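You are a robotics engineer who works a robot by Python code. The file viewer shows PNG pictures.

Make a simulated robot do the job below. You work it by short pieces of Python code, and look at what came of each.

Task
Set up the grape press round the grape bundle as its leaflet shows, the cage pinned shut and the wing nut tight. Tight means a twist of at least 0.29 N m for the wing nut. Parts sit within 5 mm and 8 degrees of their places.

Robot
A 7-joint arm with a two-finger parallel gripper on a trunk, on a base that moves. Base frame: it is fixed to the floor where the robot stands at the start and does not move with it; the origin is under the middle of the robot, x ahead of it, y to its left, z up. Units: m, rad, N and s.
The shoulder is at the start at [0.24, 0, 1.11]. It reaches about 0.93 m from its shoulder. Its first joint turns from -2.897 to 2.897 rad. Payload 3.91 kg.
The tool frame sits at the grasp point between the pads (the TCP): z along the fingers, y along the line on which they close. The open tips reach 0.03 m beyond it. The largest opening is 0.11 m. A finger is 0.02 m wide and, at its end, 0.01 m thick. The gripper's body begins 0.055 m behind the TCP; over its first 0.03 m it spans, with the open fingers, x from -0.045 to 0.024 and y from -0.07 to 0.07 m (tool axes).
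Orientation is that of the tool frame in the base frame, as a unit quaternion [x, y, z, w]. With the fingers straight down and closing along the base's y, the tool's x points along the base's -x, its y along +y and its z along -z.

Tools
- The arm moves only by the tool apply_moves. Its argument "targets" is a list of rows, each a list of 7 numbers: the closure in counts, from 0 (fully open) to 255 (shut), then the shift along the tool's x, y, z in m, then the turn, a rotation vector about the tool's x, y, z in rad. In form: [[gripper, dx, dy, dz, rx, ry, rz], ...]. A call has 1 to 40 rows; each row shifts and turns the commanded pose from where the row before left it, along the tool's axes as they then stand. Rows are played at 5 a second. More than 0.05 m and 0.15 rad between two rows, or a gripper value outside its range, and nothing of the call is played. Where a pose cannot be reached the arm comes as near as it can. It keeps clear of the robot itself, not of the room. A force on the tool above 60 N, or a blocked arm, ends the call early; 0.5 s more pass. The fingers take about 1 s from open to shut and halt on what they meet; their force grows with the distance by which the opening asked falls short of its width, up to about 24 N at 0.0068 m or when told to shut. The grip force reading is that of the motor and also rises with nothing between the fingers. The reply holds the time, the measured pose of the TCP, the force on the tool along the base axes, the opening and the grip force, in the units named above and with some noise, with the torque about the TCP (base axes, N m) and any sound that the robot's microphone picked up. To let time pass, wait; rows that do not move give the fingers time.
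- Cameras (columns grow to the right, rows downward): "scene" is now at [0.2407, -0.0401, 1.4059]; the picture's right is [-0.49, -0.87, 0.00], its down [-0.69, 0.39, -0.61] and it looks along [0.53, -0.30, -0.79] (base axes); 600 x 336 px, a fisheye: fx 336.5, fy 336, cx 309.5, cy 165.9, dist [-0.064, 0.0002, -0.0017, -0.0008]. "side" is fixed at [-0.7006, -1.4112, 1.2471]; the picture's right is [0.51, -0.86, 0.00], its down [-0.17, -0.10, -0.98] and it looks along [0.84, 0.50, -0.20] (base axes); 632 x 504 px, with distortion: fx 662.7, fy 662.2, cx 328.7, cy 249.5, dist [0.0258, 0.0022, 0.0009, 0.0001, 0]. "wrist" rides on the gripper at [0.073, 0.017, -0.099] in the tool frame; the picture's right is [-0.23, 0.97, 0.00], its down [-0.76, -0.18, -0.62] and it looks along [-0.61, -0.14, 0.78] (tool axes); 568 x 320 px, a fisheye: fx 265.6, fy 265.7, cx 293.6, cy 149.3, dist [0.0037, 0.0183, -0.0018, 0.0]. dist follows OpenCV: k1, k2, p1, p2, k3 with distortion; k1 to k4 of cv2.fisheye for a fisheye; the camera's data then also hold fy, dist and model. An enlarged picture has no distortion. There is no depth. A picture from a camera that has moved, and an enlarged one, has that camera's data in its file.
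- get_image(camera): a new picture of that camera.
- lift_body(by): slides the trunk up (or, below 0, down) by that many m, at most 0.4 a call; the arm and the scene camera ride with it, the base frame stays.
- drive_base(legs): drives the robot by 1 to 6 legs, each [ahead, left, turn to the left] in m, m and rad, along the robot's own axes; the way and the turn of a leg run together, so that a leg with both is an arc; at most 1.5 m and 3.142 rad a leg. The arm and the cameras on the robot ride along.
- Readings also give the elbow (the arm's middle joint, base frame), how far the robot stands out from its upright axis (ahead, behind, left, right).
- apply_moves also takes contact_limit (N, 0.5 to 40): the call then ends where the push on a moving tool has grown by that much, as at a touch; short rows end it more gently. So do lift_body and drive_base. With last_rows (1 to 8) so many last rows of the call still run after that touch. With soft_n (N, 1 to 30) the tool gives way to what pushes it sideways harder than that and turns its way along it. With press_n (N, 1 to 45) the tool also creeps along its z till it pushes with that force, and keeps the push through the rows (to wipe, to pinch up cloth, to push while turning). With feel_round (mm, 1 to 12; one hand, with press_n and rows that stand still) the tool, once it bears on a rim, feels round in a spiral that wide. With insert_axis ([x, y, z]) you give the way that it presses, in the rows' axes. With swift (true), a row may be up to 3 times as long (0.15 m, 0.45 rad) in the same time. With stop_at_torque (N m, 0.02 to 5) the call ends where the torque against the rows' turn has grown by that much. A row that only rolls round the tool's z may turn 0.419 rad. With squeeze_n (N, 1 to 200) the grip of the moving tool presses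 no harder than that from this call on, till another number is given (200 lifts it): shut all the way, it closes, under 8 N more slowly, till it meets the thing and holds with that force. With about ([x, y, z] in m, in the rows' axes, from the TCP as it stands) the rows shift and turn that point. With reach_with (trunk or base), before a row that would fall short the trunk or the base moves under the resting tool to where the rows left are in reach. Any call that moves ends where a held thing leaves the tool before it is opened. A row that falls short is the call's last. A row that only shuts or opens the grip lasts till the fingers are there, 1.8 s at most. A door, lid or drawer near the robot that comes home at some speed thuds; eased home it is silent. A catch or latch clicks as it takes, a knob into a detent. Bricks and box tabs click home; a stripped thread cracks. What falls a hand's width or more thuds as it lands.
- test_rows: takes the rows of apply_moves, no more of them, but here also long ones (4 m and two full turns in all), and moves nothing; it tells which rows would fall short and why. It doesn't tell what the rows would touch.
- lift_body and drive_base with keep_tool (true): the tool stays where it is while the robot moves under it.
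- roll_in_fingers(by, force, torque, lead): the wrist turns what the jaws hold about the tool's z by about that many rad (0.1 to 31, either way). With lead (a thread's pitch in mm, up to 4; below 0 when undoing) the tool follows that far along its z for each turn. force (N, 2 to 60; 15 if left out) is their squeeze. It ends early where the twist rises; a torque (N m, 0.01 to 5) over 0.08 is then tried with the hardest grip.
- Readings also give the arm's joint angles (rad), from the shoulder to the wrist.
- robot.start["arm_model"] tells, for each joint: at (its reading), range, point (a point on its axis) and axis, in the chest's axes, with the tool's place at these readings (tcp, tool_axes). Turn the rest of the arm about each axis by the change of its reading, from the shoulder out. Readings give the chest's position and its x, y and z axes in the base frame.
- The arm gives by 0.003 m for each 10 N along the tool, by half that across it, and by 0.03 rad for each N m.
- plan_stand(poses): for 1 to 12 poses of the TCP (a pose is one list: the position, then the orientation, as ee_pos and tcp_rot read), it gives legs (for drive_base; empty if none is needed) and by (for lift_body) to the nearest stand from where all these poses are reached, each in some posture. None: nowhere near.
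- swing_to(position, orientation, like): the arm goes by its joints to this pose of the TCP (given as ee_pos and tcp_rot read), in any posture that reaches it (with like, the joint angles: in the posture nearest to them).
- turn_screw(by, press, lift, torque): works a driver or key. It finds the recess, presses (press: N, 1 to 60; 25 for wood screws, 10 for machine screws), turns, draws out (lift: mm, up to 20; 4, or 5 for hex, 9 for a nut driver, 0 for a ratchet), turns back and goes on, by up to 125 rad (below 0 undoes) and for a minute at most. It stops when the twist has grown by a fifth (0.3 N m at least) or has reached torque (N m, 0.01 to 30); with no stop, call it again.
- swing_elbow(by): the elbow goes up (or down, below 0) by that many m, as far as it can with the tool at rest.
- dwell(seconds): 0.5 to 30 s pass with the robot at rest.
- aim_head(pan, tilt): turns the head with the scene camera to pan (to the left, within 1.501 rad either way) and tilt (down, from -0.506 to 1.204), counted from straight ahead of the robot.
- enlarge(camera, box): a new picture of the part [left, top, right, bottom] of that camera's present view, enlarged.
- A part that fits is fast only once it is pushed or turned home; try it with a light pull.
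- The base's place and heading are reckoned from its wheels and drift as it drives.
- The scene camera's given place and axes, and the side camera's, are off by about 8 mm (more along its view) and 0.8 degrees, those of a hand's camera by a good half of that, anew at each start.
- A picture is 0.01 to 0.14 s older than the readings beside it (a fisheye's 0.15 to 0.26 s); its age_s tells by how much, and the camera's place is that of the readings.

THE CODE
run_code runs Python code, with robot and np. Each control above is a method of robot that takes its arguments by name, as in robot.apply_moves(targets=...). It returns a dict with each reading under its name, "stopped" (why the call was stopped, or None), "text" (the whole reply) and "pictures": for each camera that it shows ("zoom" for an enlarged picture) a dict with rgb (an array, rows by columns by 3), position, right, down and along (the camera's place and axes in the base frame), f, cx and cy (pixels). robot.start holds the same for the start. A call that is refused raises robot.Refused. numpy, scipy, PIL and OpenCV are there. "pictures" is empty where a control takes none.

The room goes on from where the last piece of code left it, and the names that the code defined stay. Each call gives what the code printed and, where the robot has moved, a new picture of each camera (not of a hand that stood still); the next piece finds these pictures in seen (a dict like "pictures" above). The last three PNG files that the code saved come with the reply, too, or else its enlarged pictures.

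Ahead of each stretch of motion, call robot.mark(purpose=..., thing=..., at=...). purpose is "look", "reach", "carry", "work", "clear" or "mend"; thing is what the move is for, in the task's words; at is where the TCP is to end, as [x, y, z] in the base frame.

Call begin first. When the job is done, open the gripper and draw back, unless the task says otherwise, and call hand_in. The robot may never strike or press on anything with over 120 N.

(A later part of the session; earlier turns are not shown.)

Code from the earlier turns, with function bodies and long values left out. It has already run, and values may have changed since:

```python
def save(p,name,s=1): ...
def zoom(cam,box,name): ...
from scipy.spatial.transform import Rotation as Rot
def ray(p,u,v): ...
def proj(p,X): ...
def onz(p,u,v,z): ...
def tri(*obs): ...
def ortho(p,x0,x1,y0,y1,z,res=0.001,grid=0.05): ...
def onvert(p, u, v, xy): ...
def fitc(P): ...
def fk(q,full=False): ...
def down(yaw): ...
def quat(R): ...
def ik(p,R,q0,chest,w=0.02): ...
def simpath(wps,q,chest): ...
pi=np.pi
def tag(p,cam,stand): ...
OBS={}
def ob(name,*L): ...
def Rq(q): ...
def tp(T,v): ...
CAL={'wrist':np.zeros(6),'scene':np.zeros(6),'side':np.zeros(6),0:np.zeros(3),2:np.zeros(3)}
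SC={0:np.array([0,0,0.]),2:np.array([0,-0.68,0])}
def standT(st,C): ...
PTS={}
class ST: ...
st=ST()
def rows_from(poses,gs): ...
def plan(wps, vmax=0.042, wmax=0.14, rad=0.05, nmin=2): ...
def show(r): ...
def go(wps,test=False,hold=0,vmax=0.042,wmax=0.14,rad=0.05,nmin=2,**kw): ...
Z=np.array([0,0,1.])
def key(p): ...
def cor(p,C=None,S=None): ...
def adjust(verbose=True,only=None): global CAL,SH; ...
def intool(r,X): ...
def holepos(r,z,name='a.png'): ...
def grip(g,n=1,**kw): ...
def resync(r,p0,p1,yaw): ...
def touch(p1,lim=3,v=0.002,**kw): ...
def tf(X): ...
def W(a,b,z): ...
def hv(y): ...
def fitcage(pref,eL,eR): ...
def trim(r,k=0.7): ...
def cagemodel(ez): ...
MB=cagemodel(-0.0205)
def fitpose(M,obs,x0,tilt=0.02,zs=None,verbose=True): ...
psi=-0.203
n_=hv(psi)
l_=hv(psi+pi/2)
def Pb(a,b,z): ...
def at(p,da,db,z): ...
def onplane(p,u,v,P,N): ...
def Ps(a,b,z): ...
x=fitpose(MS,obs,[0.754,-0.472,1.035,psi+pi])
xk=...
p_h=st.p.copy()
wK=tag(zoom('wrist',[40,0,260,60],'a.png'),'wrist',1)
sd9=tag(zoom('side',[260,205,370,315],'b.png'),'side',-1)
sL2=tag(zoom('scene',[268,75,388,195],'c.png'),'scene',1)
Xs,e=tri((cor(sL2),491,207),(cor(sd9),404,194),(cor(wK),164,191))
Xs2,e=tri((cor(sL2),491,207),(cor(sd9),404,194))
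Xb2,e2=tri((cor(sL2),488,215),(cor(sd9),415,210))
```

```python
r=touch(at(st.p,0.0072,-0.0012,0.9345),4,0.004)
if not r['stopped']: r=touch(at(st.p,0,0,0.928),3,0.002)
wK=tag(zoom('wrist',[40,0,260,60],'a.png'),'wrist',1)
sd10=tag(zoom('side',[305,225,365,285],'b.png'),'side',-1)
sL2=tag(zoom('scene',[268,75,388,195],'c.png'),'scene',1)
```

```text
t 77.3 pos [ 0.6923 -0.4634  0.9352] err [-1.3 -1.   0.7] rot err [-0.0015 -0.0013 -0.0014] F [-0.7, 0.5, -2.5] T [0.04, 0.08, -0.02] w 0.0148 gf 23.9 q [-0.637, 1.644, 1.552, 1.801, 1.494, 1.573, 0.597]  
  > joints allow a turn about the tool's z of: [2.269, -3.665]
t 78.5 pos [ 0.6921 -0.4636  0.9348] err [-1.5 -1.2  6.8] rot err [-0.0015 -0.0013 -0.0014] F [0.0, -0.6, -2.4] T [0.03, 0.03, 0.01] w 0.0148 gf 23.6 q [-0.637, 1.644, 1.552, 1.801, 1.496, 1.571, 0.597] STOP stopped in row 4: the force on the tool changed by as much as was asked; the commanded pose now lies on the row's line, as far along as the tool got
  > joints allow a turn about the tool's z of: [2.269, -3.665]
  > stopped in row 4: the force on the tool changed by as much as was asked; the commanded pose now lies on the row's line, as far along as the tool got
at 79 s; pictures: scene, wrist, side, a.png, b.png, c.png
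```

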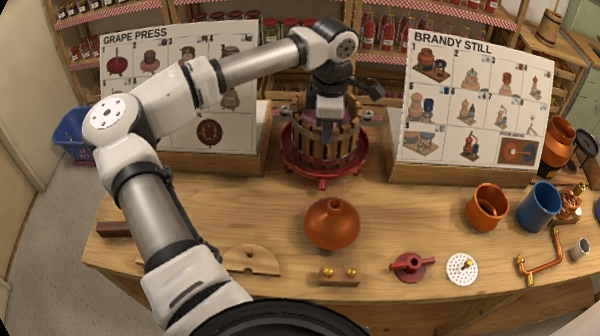

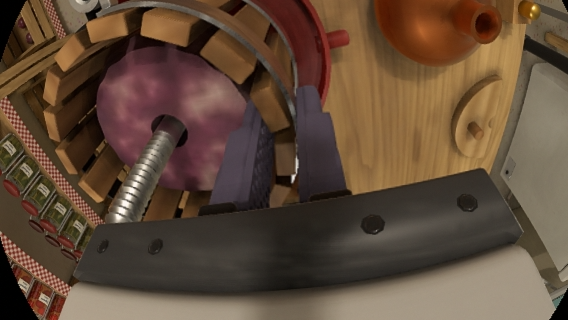

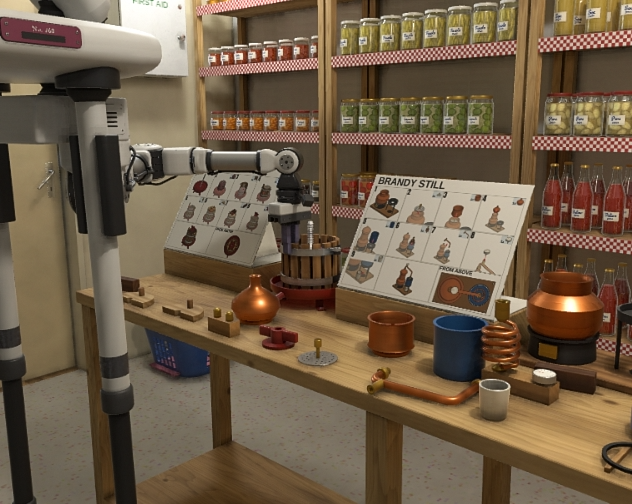

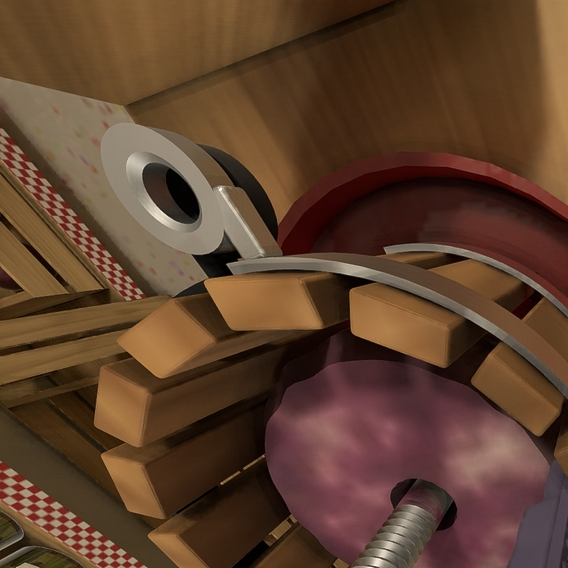

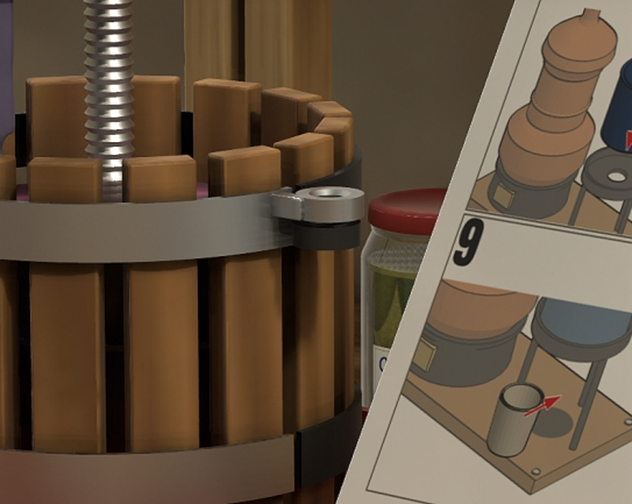

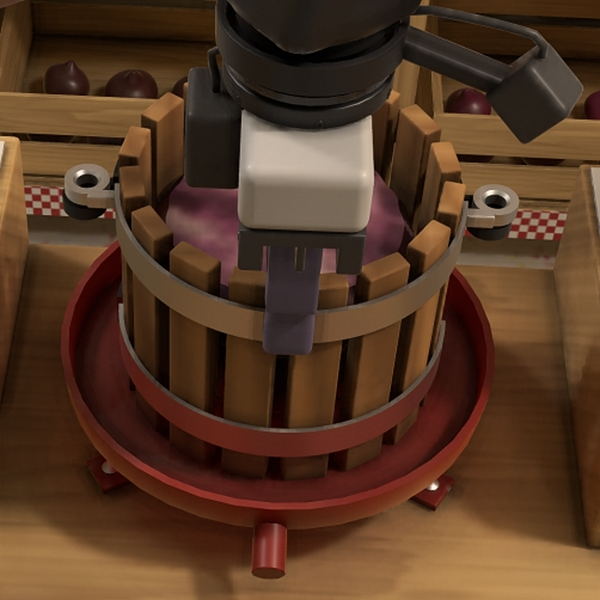

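```python
for dz in (0.0085,0.0095,0.0105):
    print(dz,'L',tf(onz(cor(sL2),87,178,0.9075+dz))-tf(onz(cor(sL2),86,195,0.9075)),'R',tf(onz(cor(sL2),495,200,0.9075+dz))-tf(onz(cor(sL2),488,215,0.9075)))
print(tf(tri((cor(sL2),495,200),(cor(sd10),331,192))[0]))
sd11=tag(zoom('side',[295,235,365,305],'b.png'),'side',-1)
sM=tag(zoom('scene',[335,95,385,145],'a.png'),'scene',1)
sN=tag(zoom('scene',[270,90,320,140],'c.png'),'scene',1)
```

```text
0.0085 L [ 0.0021 -0.0006  0.0085] R [ 0.0009 -0.0019  0.0085]
0.0095 L [ 0.001  -0.0007  0.0095] R [-0.0003 -0.0017  0.0095]
0.0105 L [-0.0002 -0.0009  0.0105] R [-0.0014 -0.0015  0.0105]
[-0.0027 -0.0958  0.9171]
at 79 s; pictures: b.png, a.png, c.png
```

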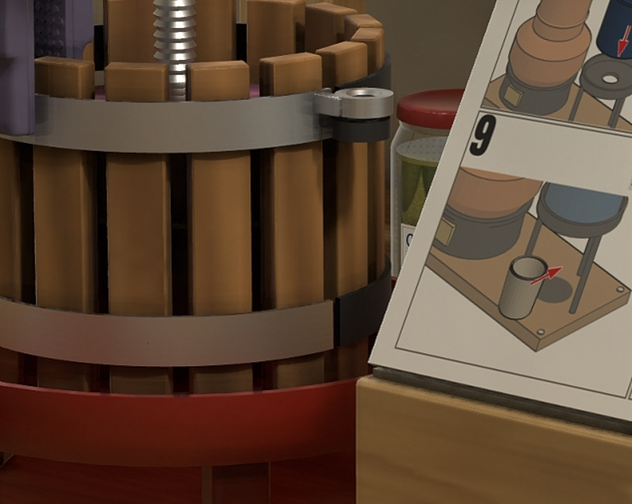

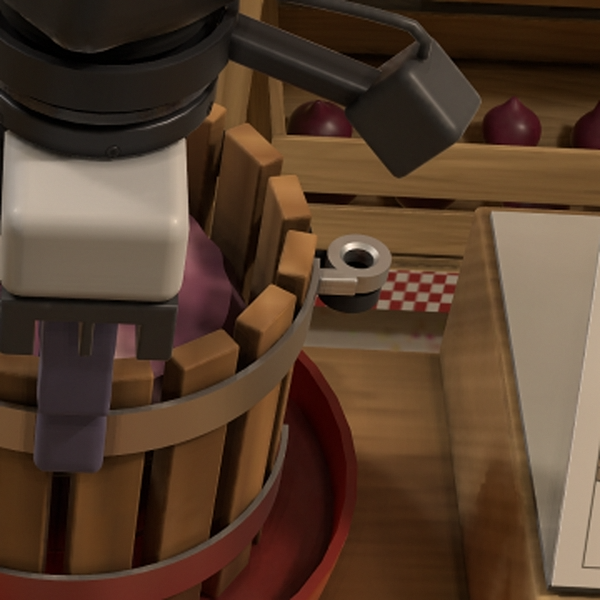

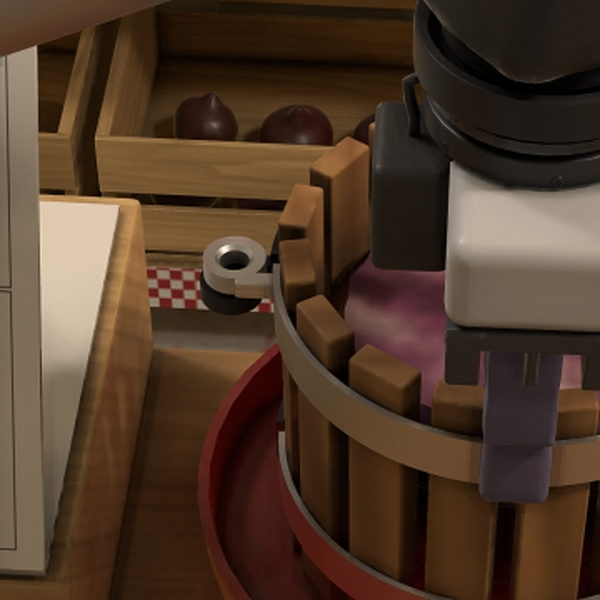

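```python
r=go([(at(st.p,-0.0004,0.0011,st.p[2]-0.001),None)],vmax=0.002)
robot.mark(purpose='clear',thing='cage half (silver hoops)',at=at(st.p,0,0,0.99).tolist())
r=grip(190,1)
pR=PTS['pinR'].copy();pR[2]=0;pL=PTS['pinL'].copy();pL[2]=0;print(PTS['pinR'],PTS['pinL'])
robot.mark(purpose='reach',thing='pin',at=(pR+Z*0.826).tolist())
yp=psi+1.5*pi
wps=[(at(st.p,0,0,0.995),None,185),(pR+0.02*n_+Z*0.96,yp,170),(pR+Z*0.865,None,165)]
r=go(wps,rad=[0.03,0.06],hold=2);rI=r
wI=tag(zoom('wrist',[200,0,380,180],'a.png'),'wrist',1)
sK=tag(zoom('scene',[268,75,388,195],'b.png'),'scene',1)
sd11=tag(zoom('side',[295,235,365,305],'c.png'),'side',-1)
```

```text
t 79.2 pos [ 0.6935 -0.462   0.9346] err [ 0.1 -0.8  0.8] rot err [-0.0003 -0.0028 -0.0014] F [0.0, -1.1, 0.0] T [-0.02, 0.06, 0.02] w 0.0148 gf 24.1 q [-0.639, 1.644, 1.553, 1.803, 1.496, 1.571, 0.599]  
  > joints allow a turn about the tool's z of: [2.269, -3.665]
t 80.0 pos [ 0.6941 -0.4617  0.9324] err [ 0.7 -0.5 -1.4] rot err [-0.0015 -0.0013 -0.0014] F [-1.4, 0.6, -0.6] T [0.02, 0.02, -0.02] w 0.0284 gf 0.0 q [-0.639, 1.642, 1.555, 1.801, 1.497, 1.569, 0.599]  
  > mean force: [0.24, -0.36, 0.62]
  > joints allow a turn about the tool's z of: [2.269, -3.665]
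[ 0.4326 -0.4707  0.8121] [ 0.4417 -0.4276  0.812 ]
t 82.4 pos [ 0.4422 -0.4732  0.9035] err [ 9.6 -2.5 38.5] rot err [ 0.0044  0.001  -0.0024] F [0.0, 0.1, -0.2] T [-0.01, -0.03, 0.02] w 0.0373 gf 0.0 q [-0.731, 1.665, 1.609, 2.56, 1.55, 1.477, -0.051]  
  > out of reach, approached as far as the arm can: row 10 (row 10: joint 4 at its end (1 is at the shoulder); short by 0.009 m and 0.0 rad)
  > joints allow a turn about the tool's z of: [2.967, -2.967]
at 82 s; pictures: scene, wrist, side, a.png, b.png, c.png
```

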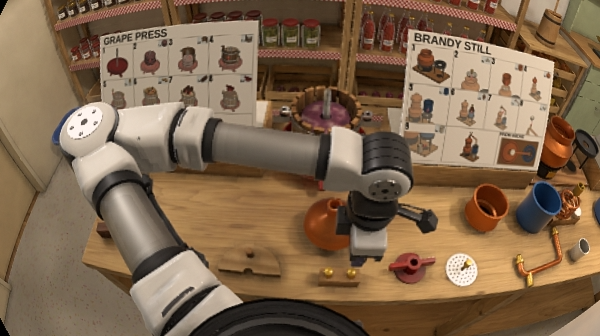

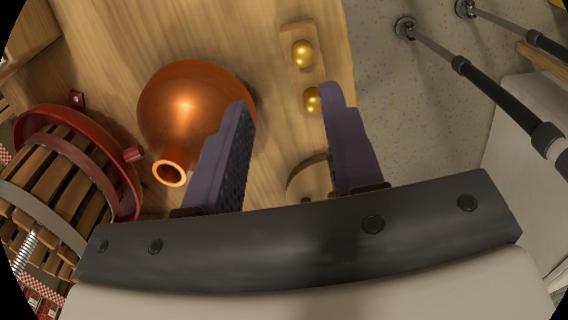

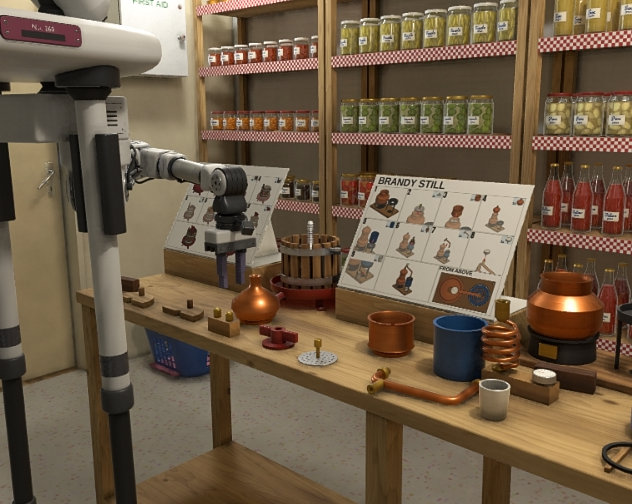

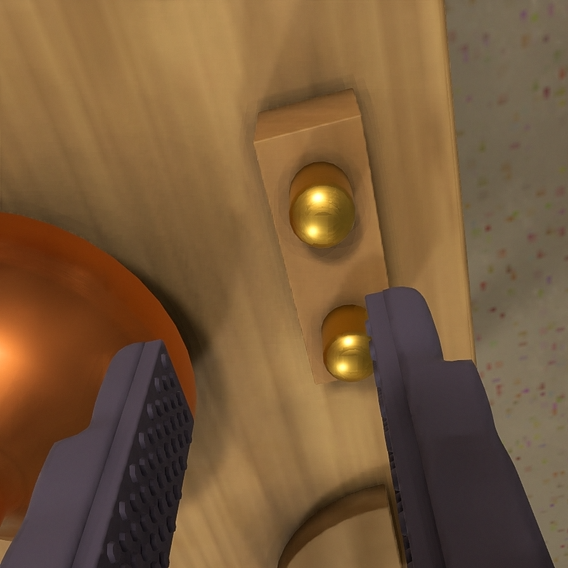

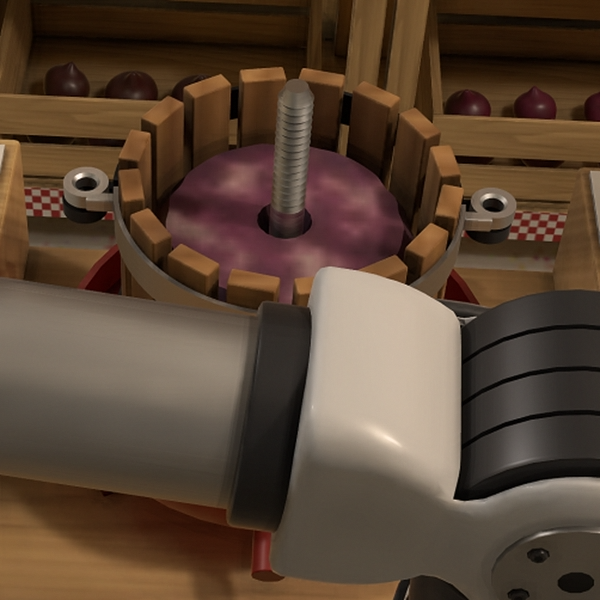

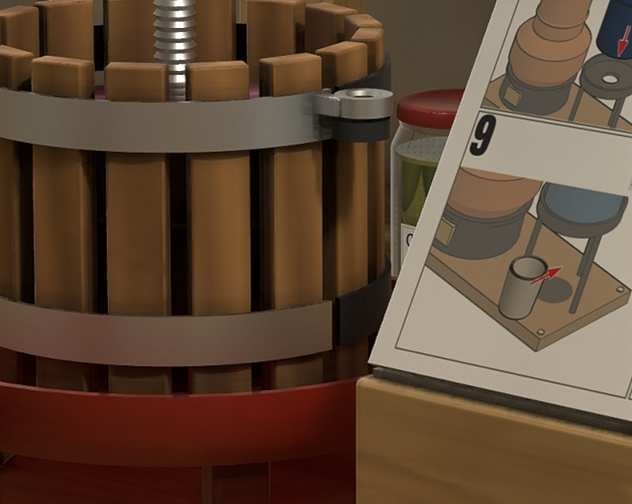

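```python
ob('pinR',(wI,322,217));ob('pinL',(wI,349,358));ob('h1',(wI,360,114));ob('h2',(wI,354,89))
ob('fL',(sK,86,182));ob('fR',(sK,493,203),(sd11,363,93));ob('sptop',(sK,296,86))
robot.mark(purpose='reach',thing='pin',at=(pR+Z*0.826).tolist())
r=robot.drive_base(legs=[[-0.05,0,0]],keep_tool=True);print(r['text'])
SC[2]=np.array([-0.08,-0.33,0])
wI2=tag(zoom('wrist',[200,0,380,180],'a.png'),'wrist',2)
sK2=tag(zoom('scene',[268,65,388,185],'b.png'),'scene',2)
sK3=tag(zoom('scene',[300,175,500,295],'c.png'),'scene',2)
```

```text
time_s: 84.1
ee_pos: [0.4422, -0.4736, 0.9033]
tcp_rot: [-0.631, 0.776, 0.002, 0.0]
wrist_force: [0.2, 0.3, -0.8]
wrist_torque: [-0.01, 0.02, 0.0]
gripper_width: 0.0373
grasp_force: 0.1
joint angles: [-0.747, 1.665, 1.616, 2.426, 1.541, 1.477, 0.101]
elbow: [0.447, -0.113, 1.143]
trunk travel left (down, up): [-0.626, 0.056]
robot x, y, heading: [-0.081, -0.3333, 0.0]
stands out: [0.598, 0.34, 0.34, 0.34]
chest position: [0.059, -0.3308, 1.1112]
chest axes: [[1.0, -0.0001, -0.0005], [0.0001, 1.0, 0.0], [0.0005, 0.0, 1.0]]
head pan, tilt: [-0.152, 0.881]
at 84 s; pictures: scene, wrist, side, a.png, b.png, c.png
```

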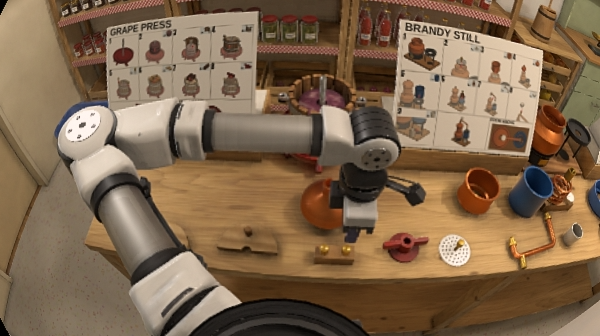

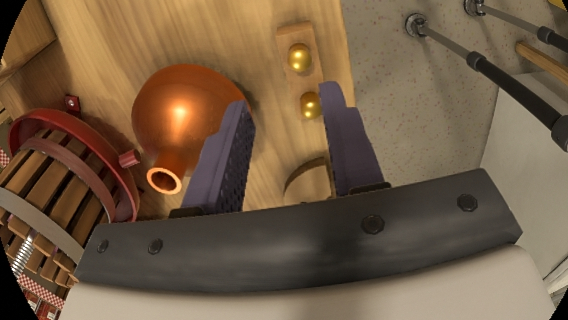

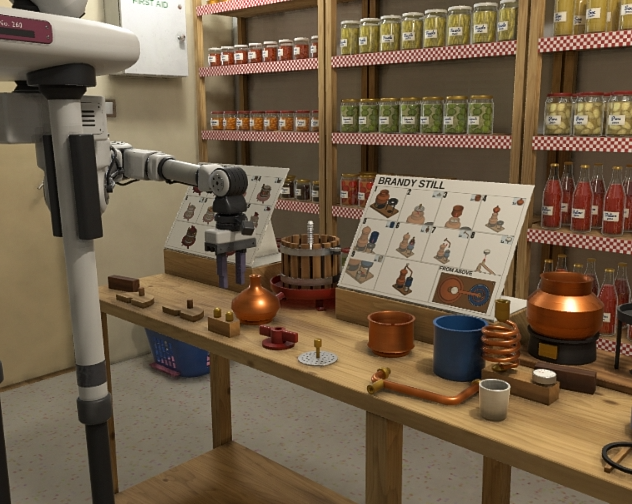

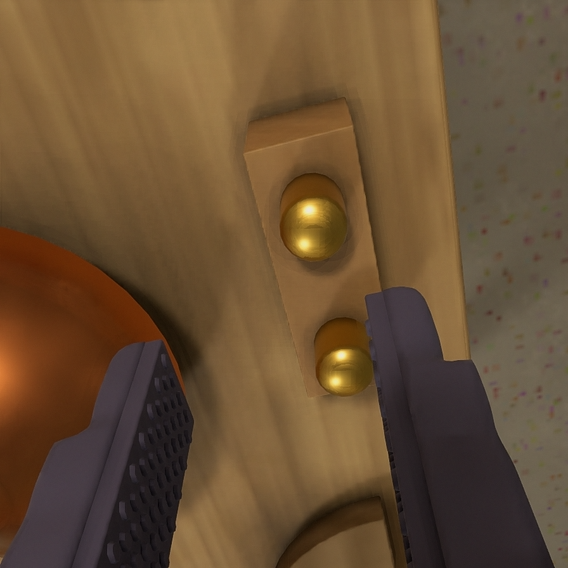

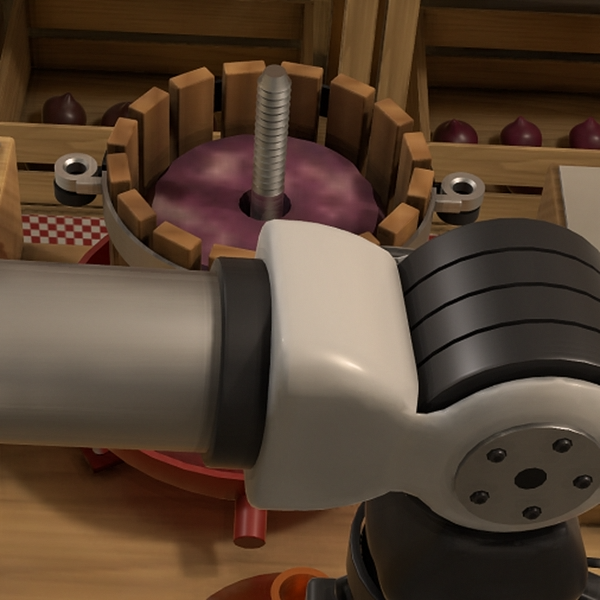

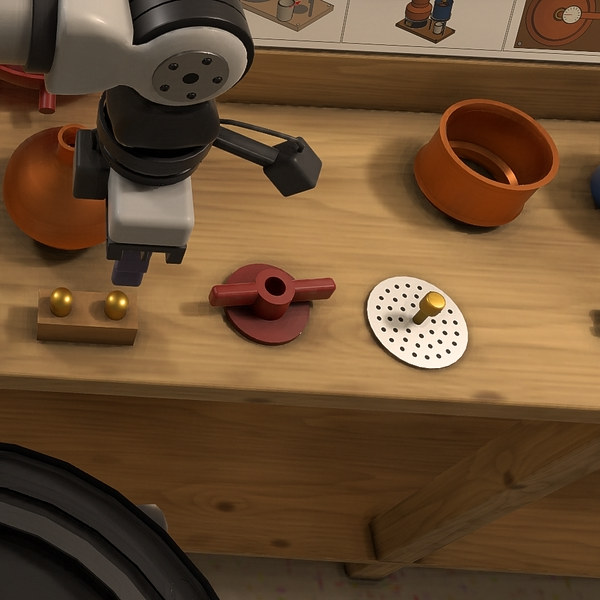

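```python
ob('pinR',(wI2,314,229),(sK3,117,300));ob('pinL',(wI2,343,371),(sK3,61,296));ob('h1',(wI2,352,124));ob('h2',(wI2,345,98),(sK3,134,345));ob('h3',(sK3,37,340))
ob('sptop',(sK2,275,70));ob('fL',(sK2,75,165));ob('fR',(sK2,461,186));ob('spout',(sK2,249,542));ob('nut',(sK3,275,287));ob('sieveknob',(sK3,434,301))
fLobs=OBS.pop('fL')
adjust(only=['sptop','fR','pinR','pinL','h1','h2','h3','nut','spout','k1','k2'])
print([tf(onz(cor(p),u,v,PTS['fR'][2])) for p,u,v in fLobs],tf(PTS['fR']),tf(PTS['sptop']))
st.stand=2
def fix(r):
    if r.get('_fixed'): return r
    R,t=standT(st.stand,CAL);r['ee_raw']=r['ee_pos'];r['ee_pos']=(R@np.array(r['ee_pos'])+t).tolist();r['tcp_rot']=Rot.from_matrix(R@Rq(r['tcp_rot'])).as_quat().tolist();r['_fixed']=True;return r
_show=show
def show(r): fix(r);_show(r)
fix(r);print(r['ee_pos'])
```

```text
nut [ 0.4323 -0.606   0.7965] [0.5 0.5 0.9] sc0.2 si0.2 wr0.4 wr0.6 wr0.3 sc0.9 si0.2 wr0.4 wr0.6 wr1.0 sc0.4
pinL [ 0.4411 -0.4283  0.8114] [0.6 0.6 1.1] sc0.7 si1.6 wr0.2 sc0.5 sc0.8 wr1.4 wr0.3
pinR [ 0.4315 -0.4712  0.8123] [0.6 0.5 1. ] sc1.2 si0.7 wr0.5 sc0.2 sc1.3 wr0.6 wr0.2
h1 [ 0.4133 -0.4857  0.7935] [0.5 0.5 1. ] sc0.7 si0.7 wr0.1 sc0.5 wr0.2 wr0.1
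h2 [ 0.413  -0.4856  0.7622] [0.6 0.5 1.1] sc0.8 si0.6 wr0.5 sc1.3 sc0.4 wr0.4 wr0.5
h3 [ 0.4286 -0.4081  0.7616] [0.7 0.6 1.2] sc0.1 si1.4 wr0.8 sc0.3 sc0.6
sptop [ 0.7674 -0.4762  0.9772] [0.6 0.5 1. ] wr0.2 si0.2 sc0.7 sc0.5 si0.8 sc0.0 wr0.8 sc0.3 sc0.3
spout [ 0.642  -0.4506  0.7926] [0.9 0.5 1.3] sc1.3 wr2.0 wr2.0 sc0.5 sc0.1 wr3.4 sc0.7
k1 [ 0.5325 -0.0847  0.7968] [0.9 0.8 1.2] si0.2 sc1.3 sc0.7 wr0.2
k2 [ 0.51   -0.2793  0.7973] [0.8 0.7 1.1] si0.4 wr0.2 sc0.3 wr0.3
fR [ 0.748  -0.568   0.9171] [1.1 0.7 1.2] sc0.3 sc0.4 si0.1
[[-1.5, -0.6], [0.9, -1.4], [-0.4, 0.6], [-3.9, -8.4], [-2.9, -5.5], [1.7, -10.6], [5.9, -4.1], [-2.5, -1.0], [0.2, -3.2], [-2.4, -1.1], [-8.2, -1.0], [-4.4, -2.1], [-1.1, -0.9]]
{'wrist': array([ 0.0034,  0.0021,  0.0065, -0.0058,  0.0041,  0.001 ]), 'scene': array([ 0.0021,  0.0034, -0.0028, -0.0022,  0.0135, -0.0142]), 'side': array([ 0.0042, -0.0021,  0.0062,  0.0052, -0.0073,  0.0007]), 0: array([-0.002 , -0.0007,  0.0041]), 2: array([-0.0017,  0.0001,  0.0004])}
[array([-0.002 ,  0.0926,  0.9171]), array([-0.0013,  0.0932,  0.9171])] [-0.0022 -0.0947  0.9171] [-0.0018 -0.0009  0.9772]
[0.44050323337141756, -0.4732995946608722, 0.9033]
at 84 s; pictures: none, as the robot has not moved
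```

```python
Sp=np.array([0.7675,-0.4762,0])
st.p=np.array(r['ee_pos']);st.yaw=yp;st.R=down(yp)
pR=np.r_[PTS['pinR'][:2],0];pL=np.r_[PTS['pinL'][:2],0]
wps=[(pR+Z*0.86,None,170),(pR+Z*0.8265,None,180)]
go(wps,vmax=0.025,rad=0.02,test=True)
r=go(wps,vmax=0.025,rad=0.02,hold=1);rI=r
wK=tag(zoom('wrist',[220,30,360,170],'a.png'),'wrist',2)
sd9=tag(zoom('side',[190,270,260,340],'b.png'),'side',-1)
```

```text
6 every row is in reach
t 86.2 pos [ 0.4319 -0.47    0.8267] err [0.4 1.2 0.2] rot err [ 0.0075  0.0035 -0.0048] F [-0.2, -0.4, -0.3] T [0.02, -0.03, 0.01] w 0.0324 gf 0.0 q [-0.726, 1.581, 1.847, 2.421, 1.768, 1.389, 0.065]  
  > joints allow a turn about the tool's z of: [2.967, -3.142]
at 86 s; pictures: scene, wrist, side, a.png, b.png
```

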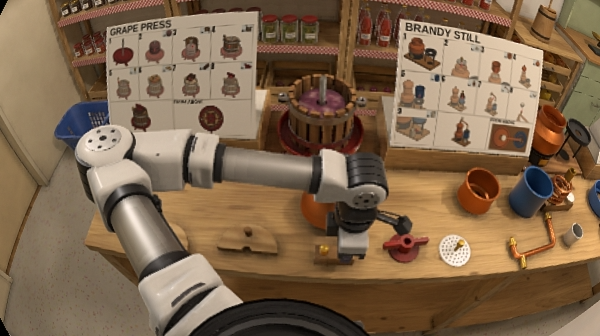

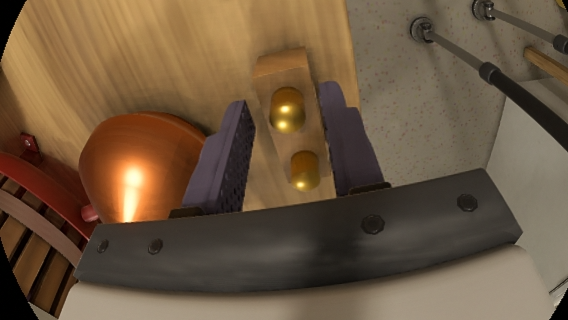

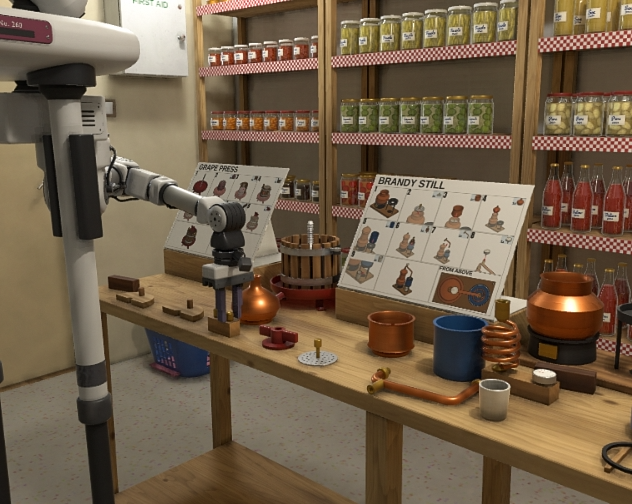

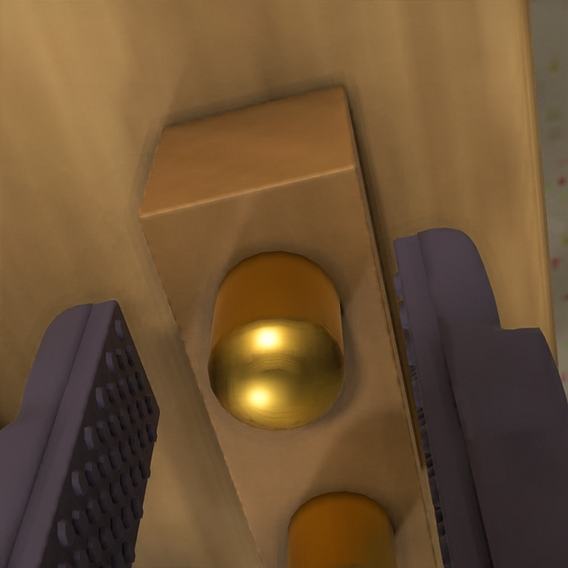

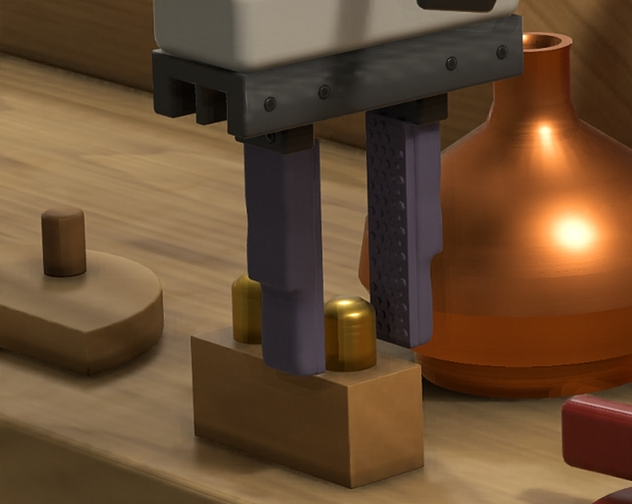

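```python
r=grip(255,2)
st.R=Rot.from_rotvec([0.005,0.002,-0.003]).as_matrix()@st.R;trim(r,0.6)
ER=W(-0.0004,-0.0938,0);EL=W(0.0,0.0938,0)
robot.mark(purpose='carry',thing='pin',at=(ER+Z*0.95).tolist())
wps=[(pR+Z*0.875,None),(pR+0.01*n_+Z*0.96,None),(ER-0.06*n_+Z*1.005,None),(ER+Z*1.005,None),(ER+Z*0.992,None)]
r=go(wps,rad=[0.005,0.05,0.04,0.008],vmax=0.036,hold=1);rI=r
wK=tag(zoom('wrist',[235,30,345,140],'a.png'),'wrist',2)
sd9=tag(zoom('side',[305,205,365,265],'b.png'),'side',-1)
sL2=tag(zoom('scene',[335,70,395,130],'c.png'),'scene',2)
```

```text
t 87.0 pos [ 0.4314 -0.4699  0.8268] err [-0.1  1.3  0.3] rot err [ 0.0075  0.0035 -0.002 ] F [-1.1, 0.7, -0.3] T [-0.02, 0.04, -0.01] w 0.0164 gf 24.3 q [-0.726, 1.58, 1.847, 2.421, 1.766, 1.389, 0.065]  
  > mean force: [-0.91, -0.15, 0.38]
  > joints allow a turn about the tool's z of: [2.967, -3.142]
t 90.4 pos [ 0.7491 -0.5675  0.9906] err [ 0.9  0.5 -1.4] rot err [-0.0031 -0.0025 -0.0048] F [0.5, 0.3, -0.7] T [0.02, 0.01, -0.01] w 0.0164 gf 23.5 q [-0.202, 1.73, 1.571, 1.152, 1.426, 1.634, 0.824]  
  > joints allow a turn about the tool's z of: [2.094, -3.84]
at 90 s; pictures: scene, wrist, side, a.png, b.png, c.png
```

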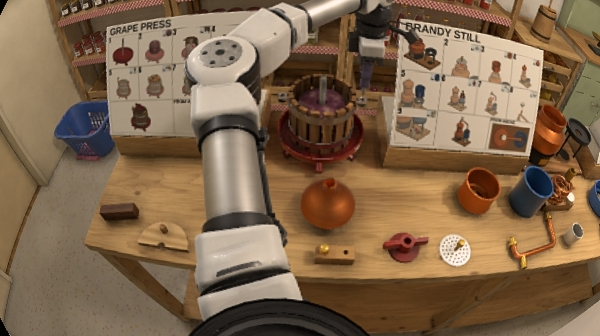

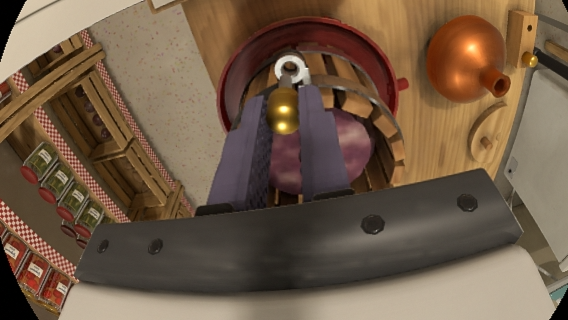

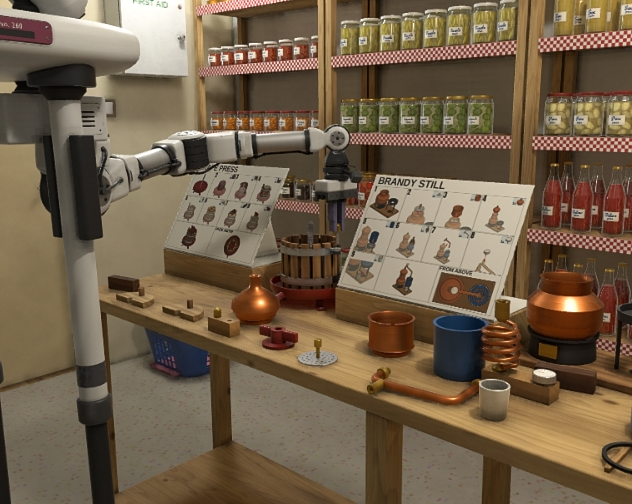

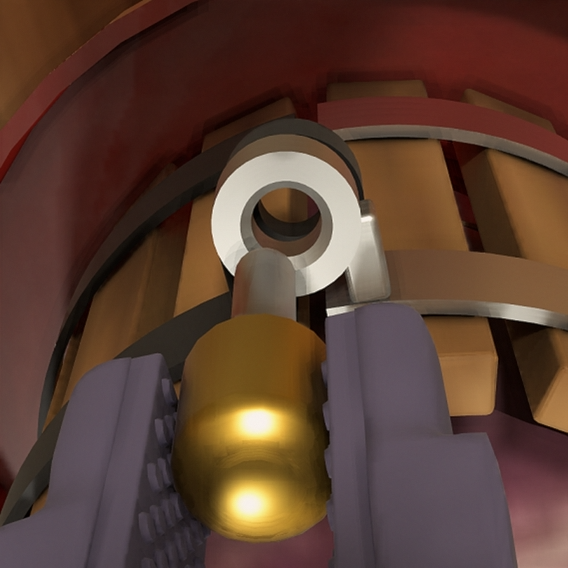

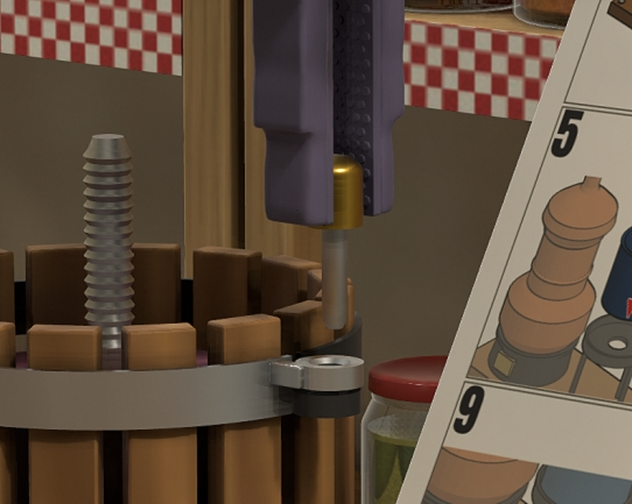

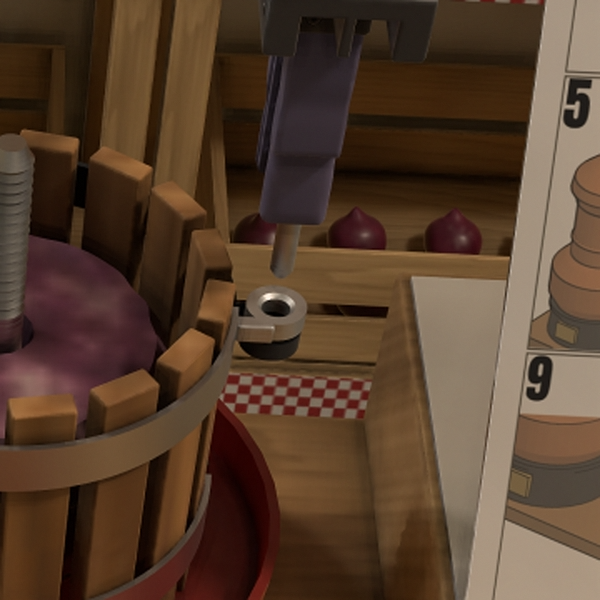

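```python
def cmp(A,B):
    for idx in([0,1,2],[0,1],[0,2],[1,2]):
        a,ea=tri(*[(cor(A[i][0]),)+A[i][1:] for i in idx]);b,eb=tri(*[(cor(B[i][0]),)+B[i][1:] for i in idx]);print(idx,tf(a),tf(b),tf(b)-tf(a),ea,eb)
cmp([(wK,265,276),(sd9,335,319),(sL2,282,267)],[(wK,286,223),(sd9,330,361),(sL2,277,301)])
```

```text
[0, 1, 2] [ 0.0005 -0.0947  0.9306] [-0.0023 -0.0953  0.918 ] [-0.0028 -0.0006 -0.0127] [0.0009, 0.0006, 0.0004] [0.0005, 0.0005, 0.0004]
[0, 1] [ 0.0008 -0.0942  0.9303] [-0.0025 -0.0955  0.9178] [-0.0033 -0.0013 -0.0125] [0.0007, 0.0007] [0.0004, 0.0004]
[0, 2] [-0.     -0.0946  0.9315] [-0.0027 -0.0952  0.9186] [-0.0027 -0.0006 -0.0129] [0.0005, 0.0005] [0.0002, 0.0002]
[1, 2] [ 0.0009 -0.0952  0.9303] [-0.0014 -0.0952  0.9176] [-0.0023 -0.     -0.0127] [0.0001, 0.0001] [0.0001, 0.0001]
at 90 s; pictures: none, as the robot has not moved
```

```python
p_h=st.p.copy()
r=go([(at(p_h,-0.0027,-0.0006,p_h[2]-0.006),None)],vmax=0.006)
r=touch(at(p_h,-0.0027,-0.0006,0.945),4,0.004)
wK=tag(zoom('wrist',[235,30,345,140],'a.png'),'wrist',2)
sd9=tag(zoom('side',[305,215,365,275],'b.png'),'side',-1)
```

```text
t 91.3 pos [ 0.7457 -0.5676  0.9845] err [ 0.3  0.4 -1.5] rot err [-0.0016 -0.0013 -0.0036] F [0.4, -0.2, -0.5] T [-0.03, -0.02, -0.02] w 0.0164 gf 23.6 q [-0.209, 1.723, 1.574, 1.169, 1.431, 1.625, 0.813]  
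  > joints allow a turn about the tool's z of: [2.094, -3.84]
t 94.4 pos [ 0.7457 -0.5681  0.9493] err [ 0.3 -0.1  4.3] rot err [-0.0016 -0.0013 -0.0036] F [-0.8, -0.6, 0.1] T [0.01, 0.0, 0.01] w 0.0164 gf 23.8 q [-0.215, 1.677, 1.604, 1.189, 1.459, 1.576, 0.805] STOP stopped in row 13: the force on the tool changed by as much as was asked; the commanded pose now lies on the row's line, as far along as the tool got
  > joints allow a turn about the tool's z of: [2.094, -3.84]
  > stopped in row 13: the force on the tool changed by as much as was asked; the commanded pose now lies on the row's line, as far along as the tool got
at 94 s; pictures: scene, wrist, side, a.png, b.png
```

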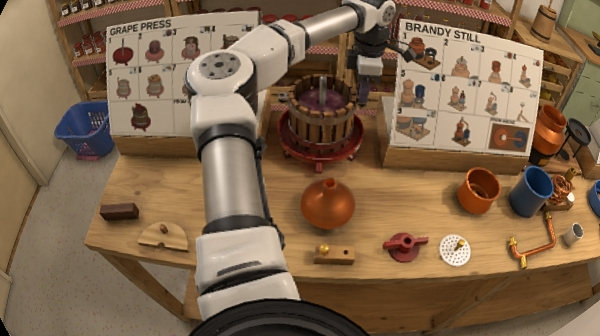

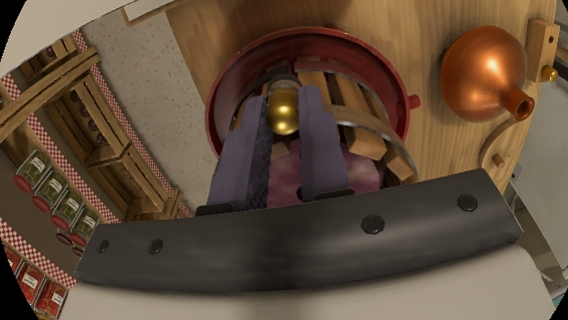

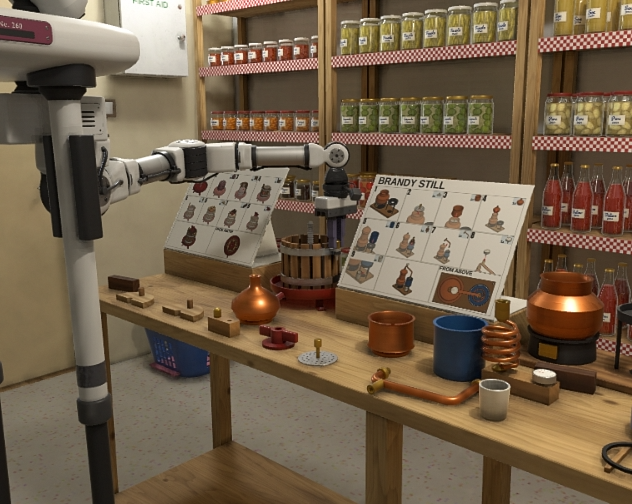

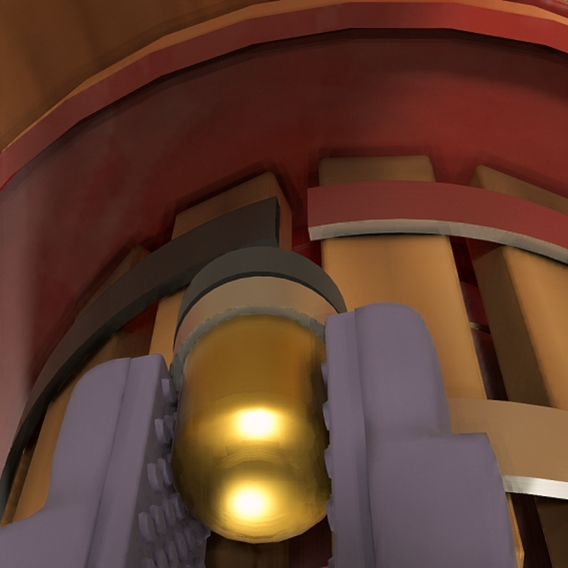

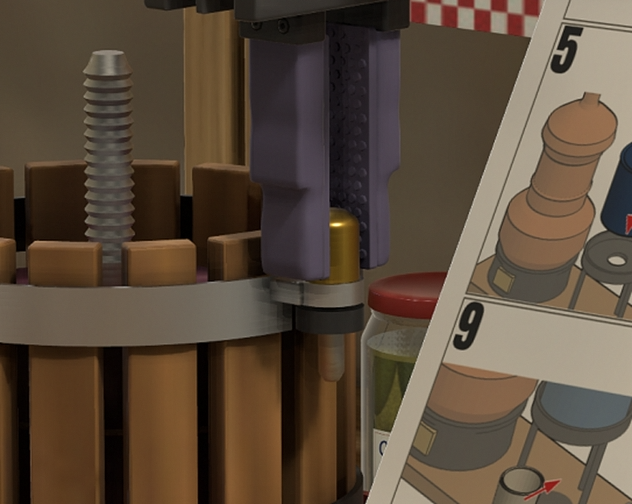

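```python
robot.mark(purpose='clear',thing='pin',at=at(st.p,0,0,0.99).tolist())
r=grip(182,1)
robot.mark(purpose='reach',thing='second pin',at=(pL+Z*0.8265).tolist())
wps=[(at(st.p,0,0,1.0),None,180),(pL+0.015*n_+Z*0.95,None,172),(pL+Z*0.86,None,172)]
r=go(wps,rad=[0.025,0.05],hold=1);rI=r
wI=tag(zoom('wrist',[220,30,360,170],'a.png'),'wrist',2)
print(tf(onz(cor(wI),284,284,0.812)))
```

```text
t 94.9 pos [ 0.7457 -0.5681  0.9493] err [ 0.3 -0.1  0. ] rot err [-0.0016 -0.0013 -0.0036] F [0.5, 0.1, 0.3] T [-0.02, -0.01, 0.01] w 0.0313 gf 0.1 q [-0.215, 1.677, 1.604, 1.189, 1.459, 1.576, 0.805]  
  > mean force: [-0.04, -0.5, 0.25]
  > joints allow a turn about the tool's z of: [2.094, -3.84]
t 98.1 pos [ 0.4428 -0.4284  0.8598] err [ 1.7 -0.1 -0.2] rot err [ 0.0018  0.0041 -0.0048] F [-0.9, -1.0, -0.5] T [0.0, -0.04, 0.01] w 0.0356 gf 0.1 q [-0.894, 1.637, 1.749, 2.464, 1.667, 1.408, 0.206]  
  > joints allow a turn about the tool's z of: [2.793, -3.142]
[-0.3289 -0.0136  0.812 ]
at 98 s; pictures: scene, wrist, side, a.png
```

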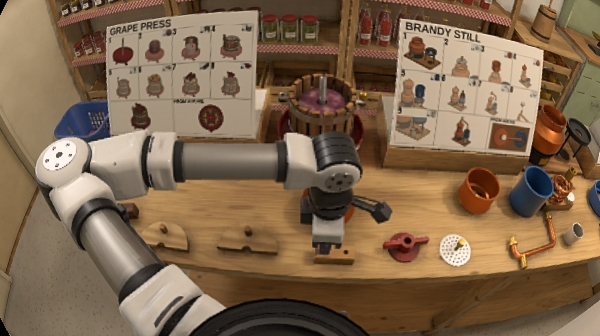

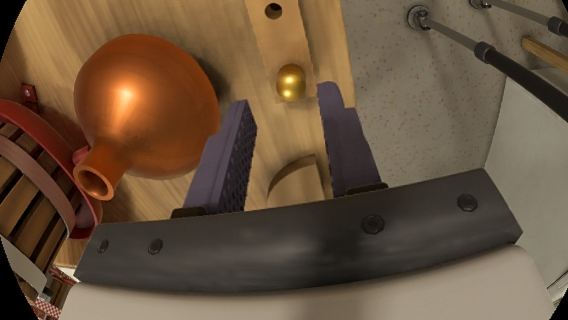

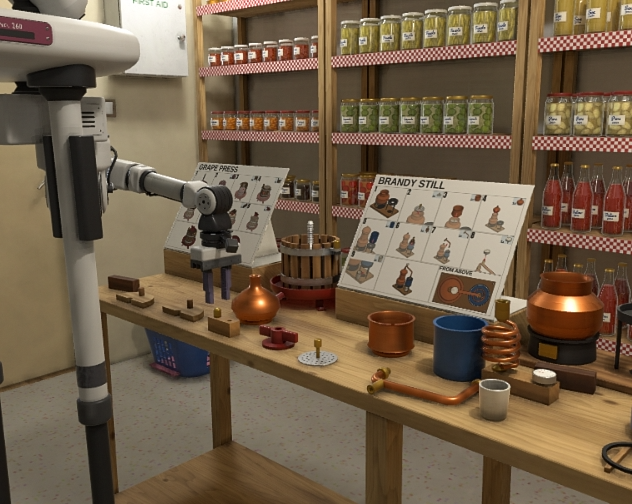

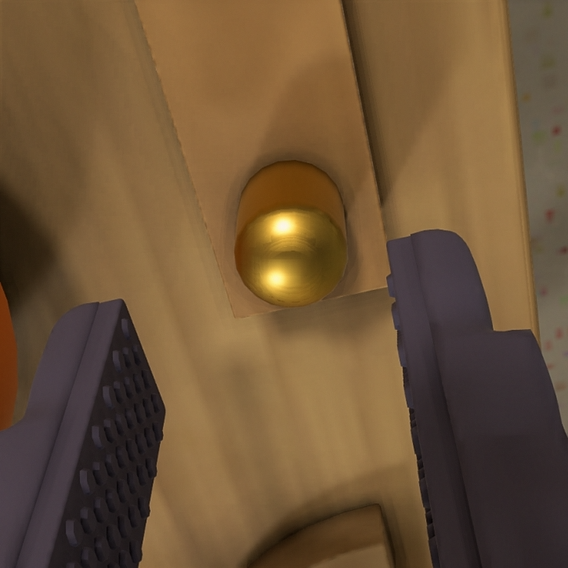

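```python
print(tf(onz(cor(wI),291,262,0.812)),tf(pL))
trim(rI,0.5)
r=go([(pL+Z*0.8265,None,182)],vmax=0.02)
r=grip(255,2)
robot.mark(purpose='carry',thing='second pin',at=(EL+Z*0.949).tolist())
EL=W(-0.002,0.0935,0)
wps=[(pL+Z*0.875,None),(pL+0.01*n_+0.01*l_+Z*0.96,None),(EL-0.06*n_+Z*1.005,None),(EL+Z*1.005,None),(EL+Z*0.99,None)]
r=go(wps,rad=[0.005,0.05,0.04,0.008],vmax=0.036,hold=1);rI=r
wK=tag(zoom('wrist',[235,30,345,140],'a.png'),'wrist',2)
sd9=tag(zoom('side',[260,200,320,260],'b.png'),'side',-1)
sL2=tag(zoom('scene',[255,65,315,125],'c.png'),'scene',2)
```

```text
[-0.3309 -0.0171  0.812 ] [-0.3293 -0.0189  0.    ]
t 99.4 pos [ 0.4424 -0.4278  0.8284] err [1.3 0.5 1.9] rot err [0.0016 0.0013 0.0036] F [0.5, 0.1, -0.6] T [0.01, -0.02, 0.0] w 0.0314 gf 0.1 q [-0.876, 1.599, 1.847, 2.447, 1.765, 1.374, 0.185]  
  > joints allow a turn about the tool's z of: [2.793, -3.316]
t 100.6 pos [ 0.4392 -0.4276  0.8282] err [-1.9  0.7  1.7] rot err [0.0024 0.0097 0.0036] F [-3.4, 0.6, -0.4] T [0.05, 0.16, 0.0] w 0.0166 gf 24.2 q [-0.876, 1.599, 1.847, 2.447, 1.759, 1.375, 0.187]  
  > mean force: [-2.25, 0.56, 0.28]
  > joints allow a turn about the tool's z of: [2.793, -3.316]
t 104.3 pos [ 0.7838 -0.384   0.9907] err [-0.6  0.2  0.7] rot err [0.0031 0.0025 0.0052] F [0.6, -0.5, -0.5] T [-0.03, 0.0, 0.0] w 0.0166 gf 23.7 q [-0.517, 1.728, 1.564, 1.189, 1.426, 1.639, 1.093]  
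  > joints allow a turn about the tool's z of: [1.92, -4.189]
at 104 s; pictures: scene, wrist, side, a.png, b.png, c.png
```

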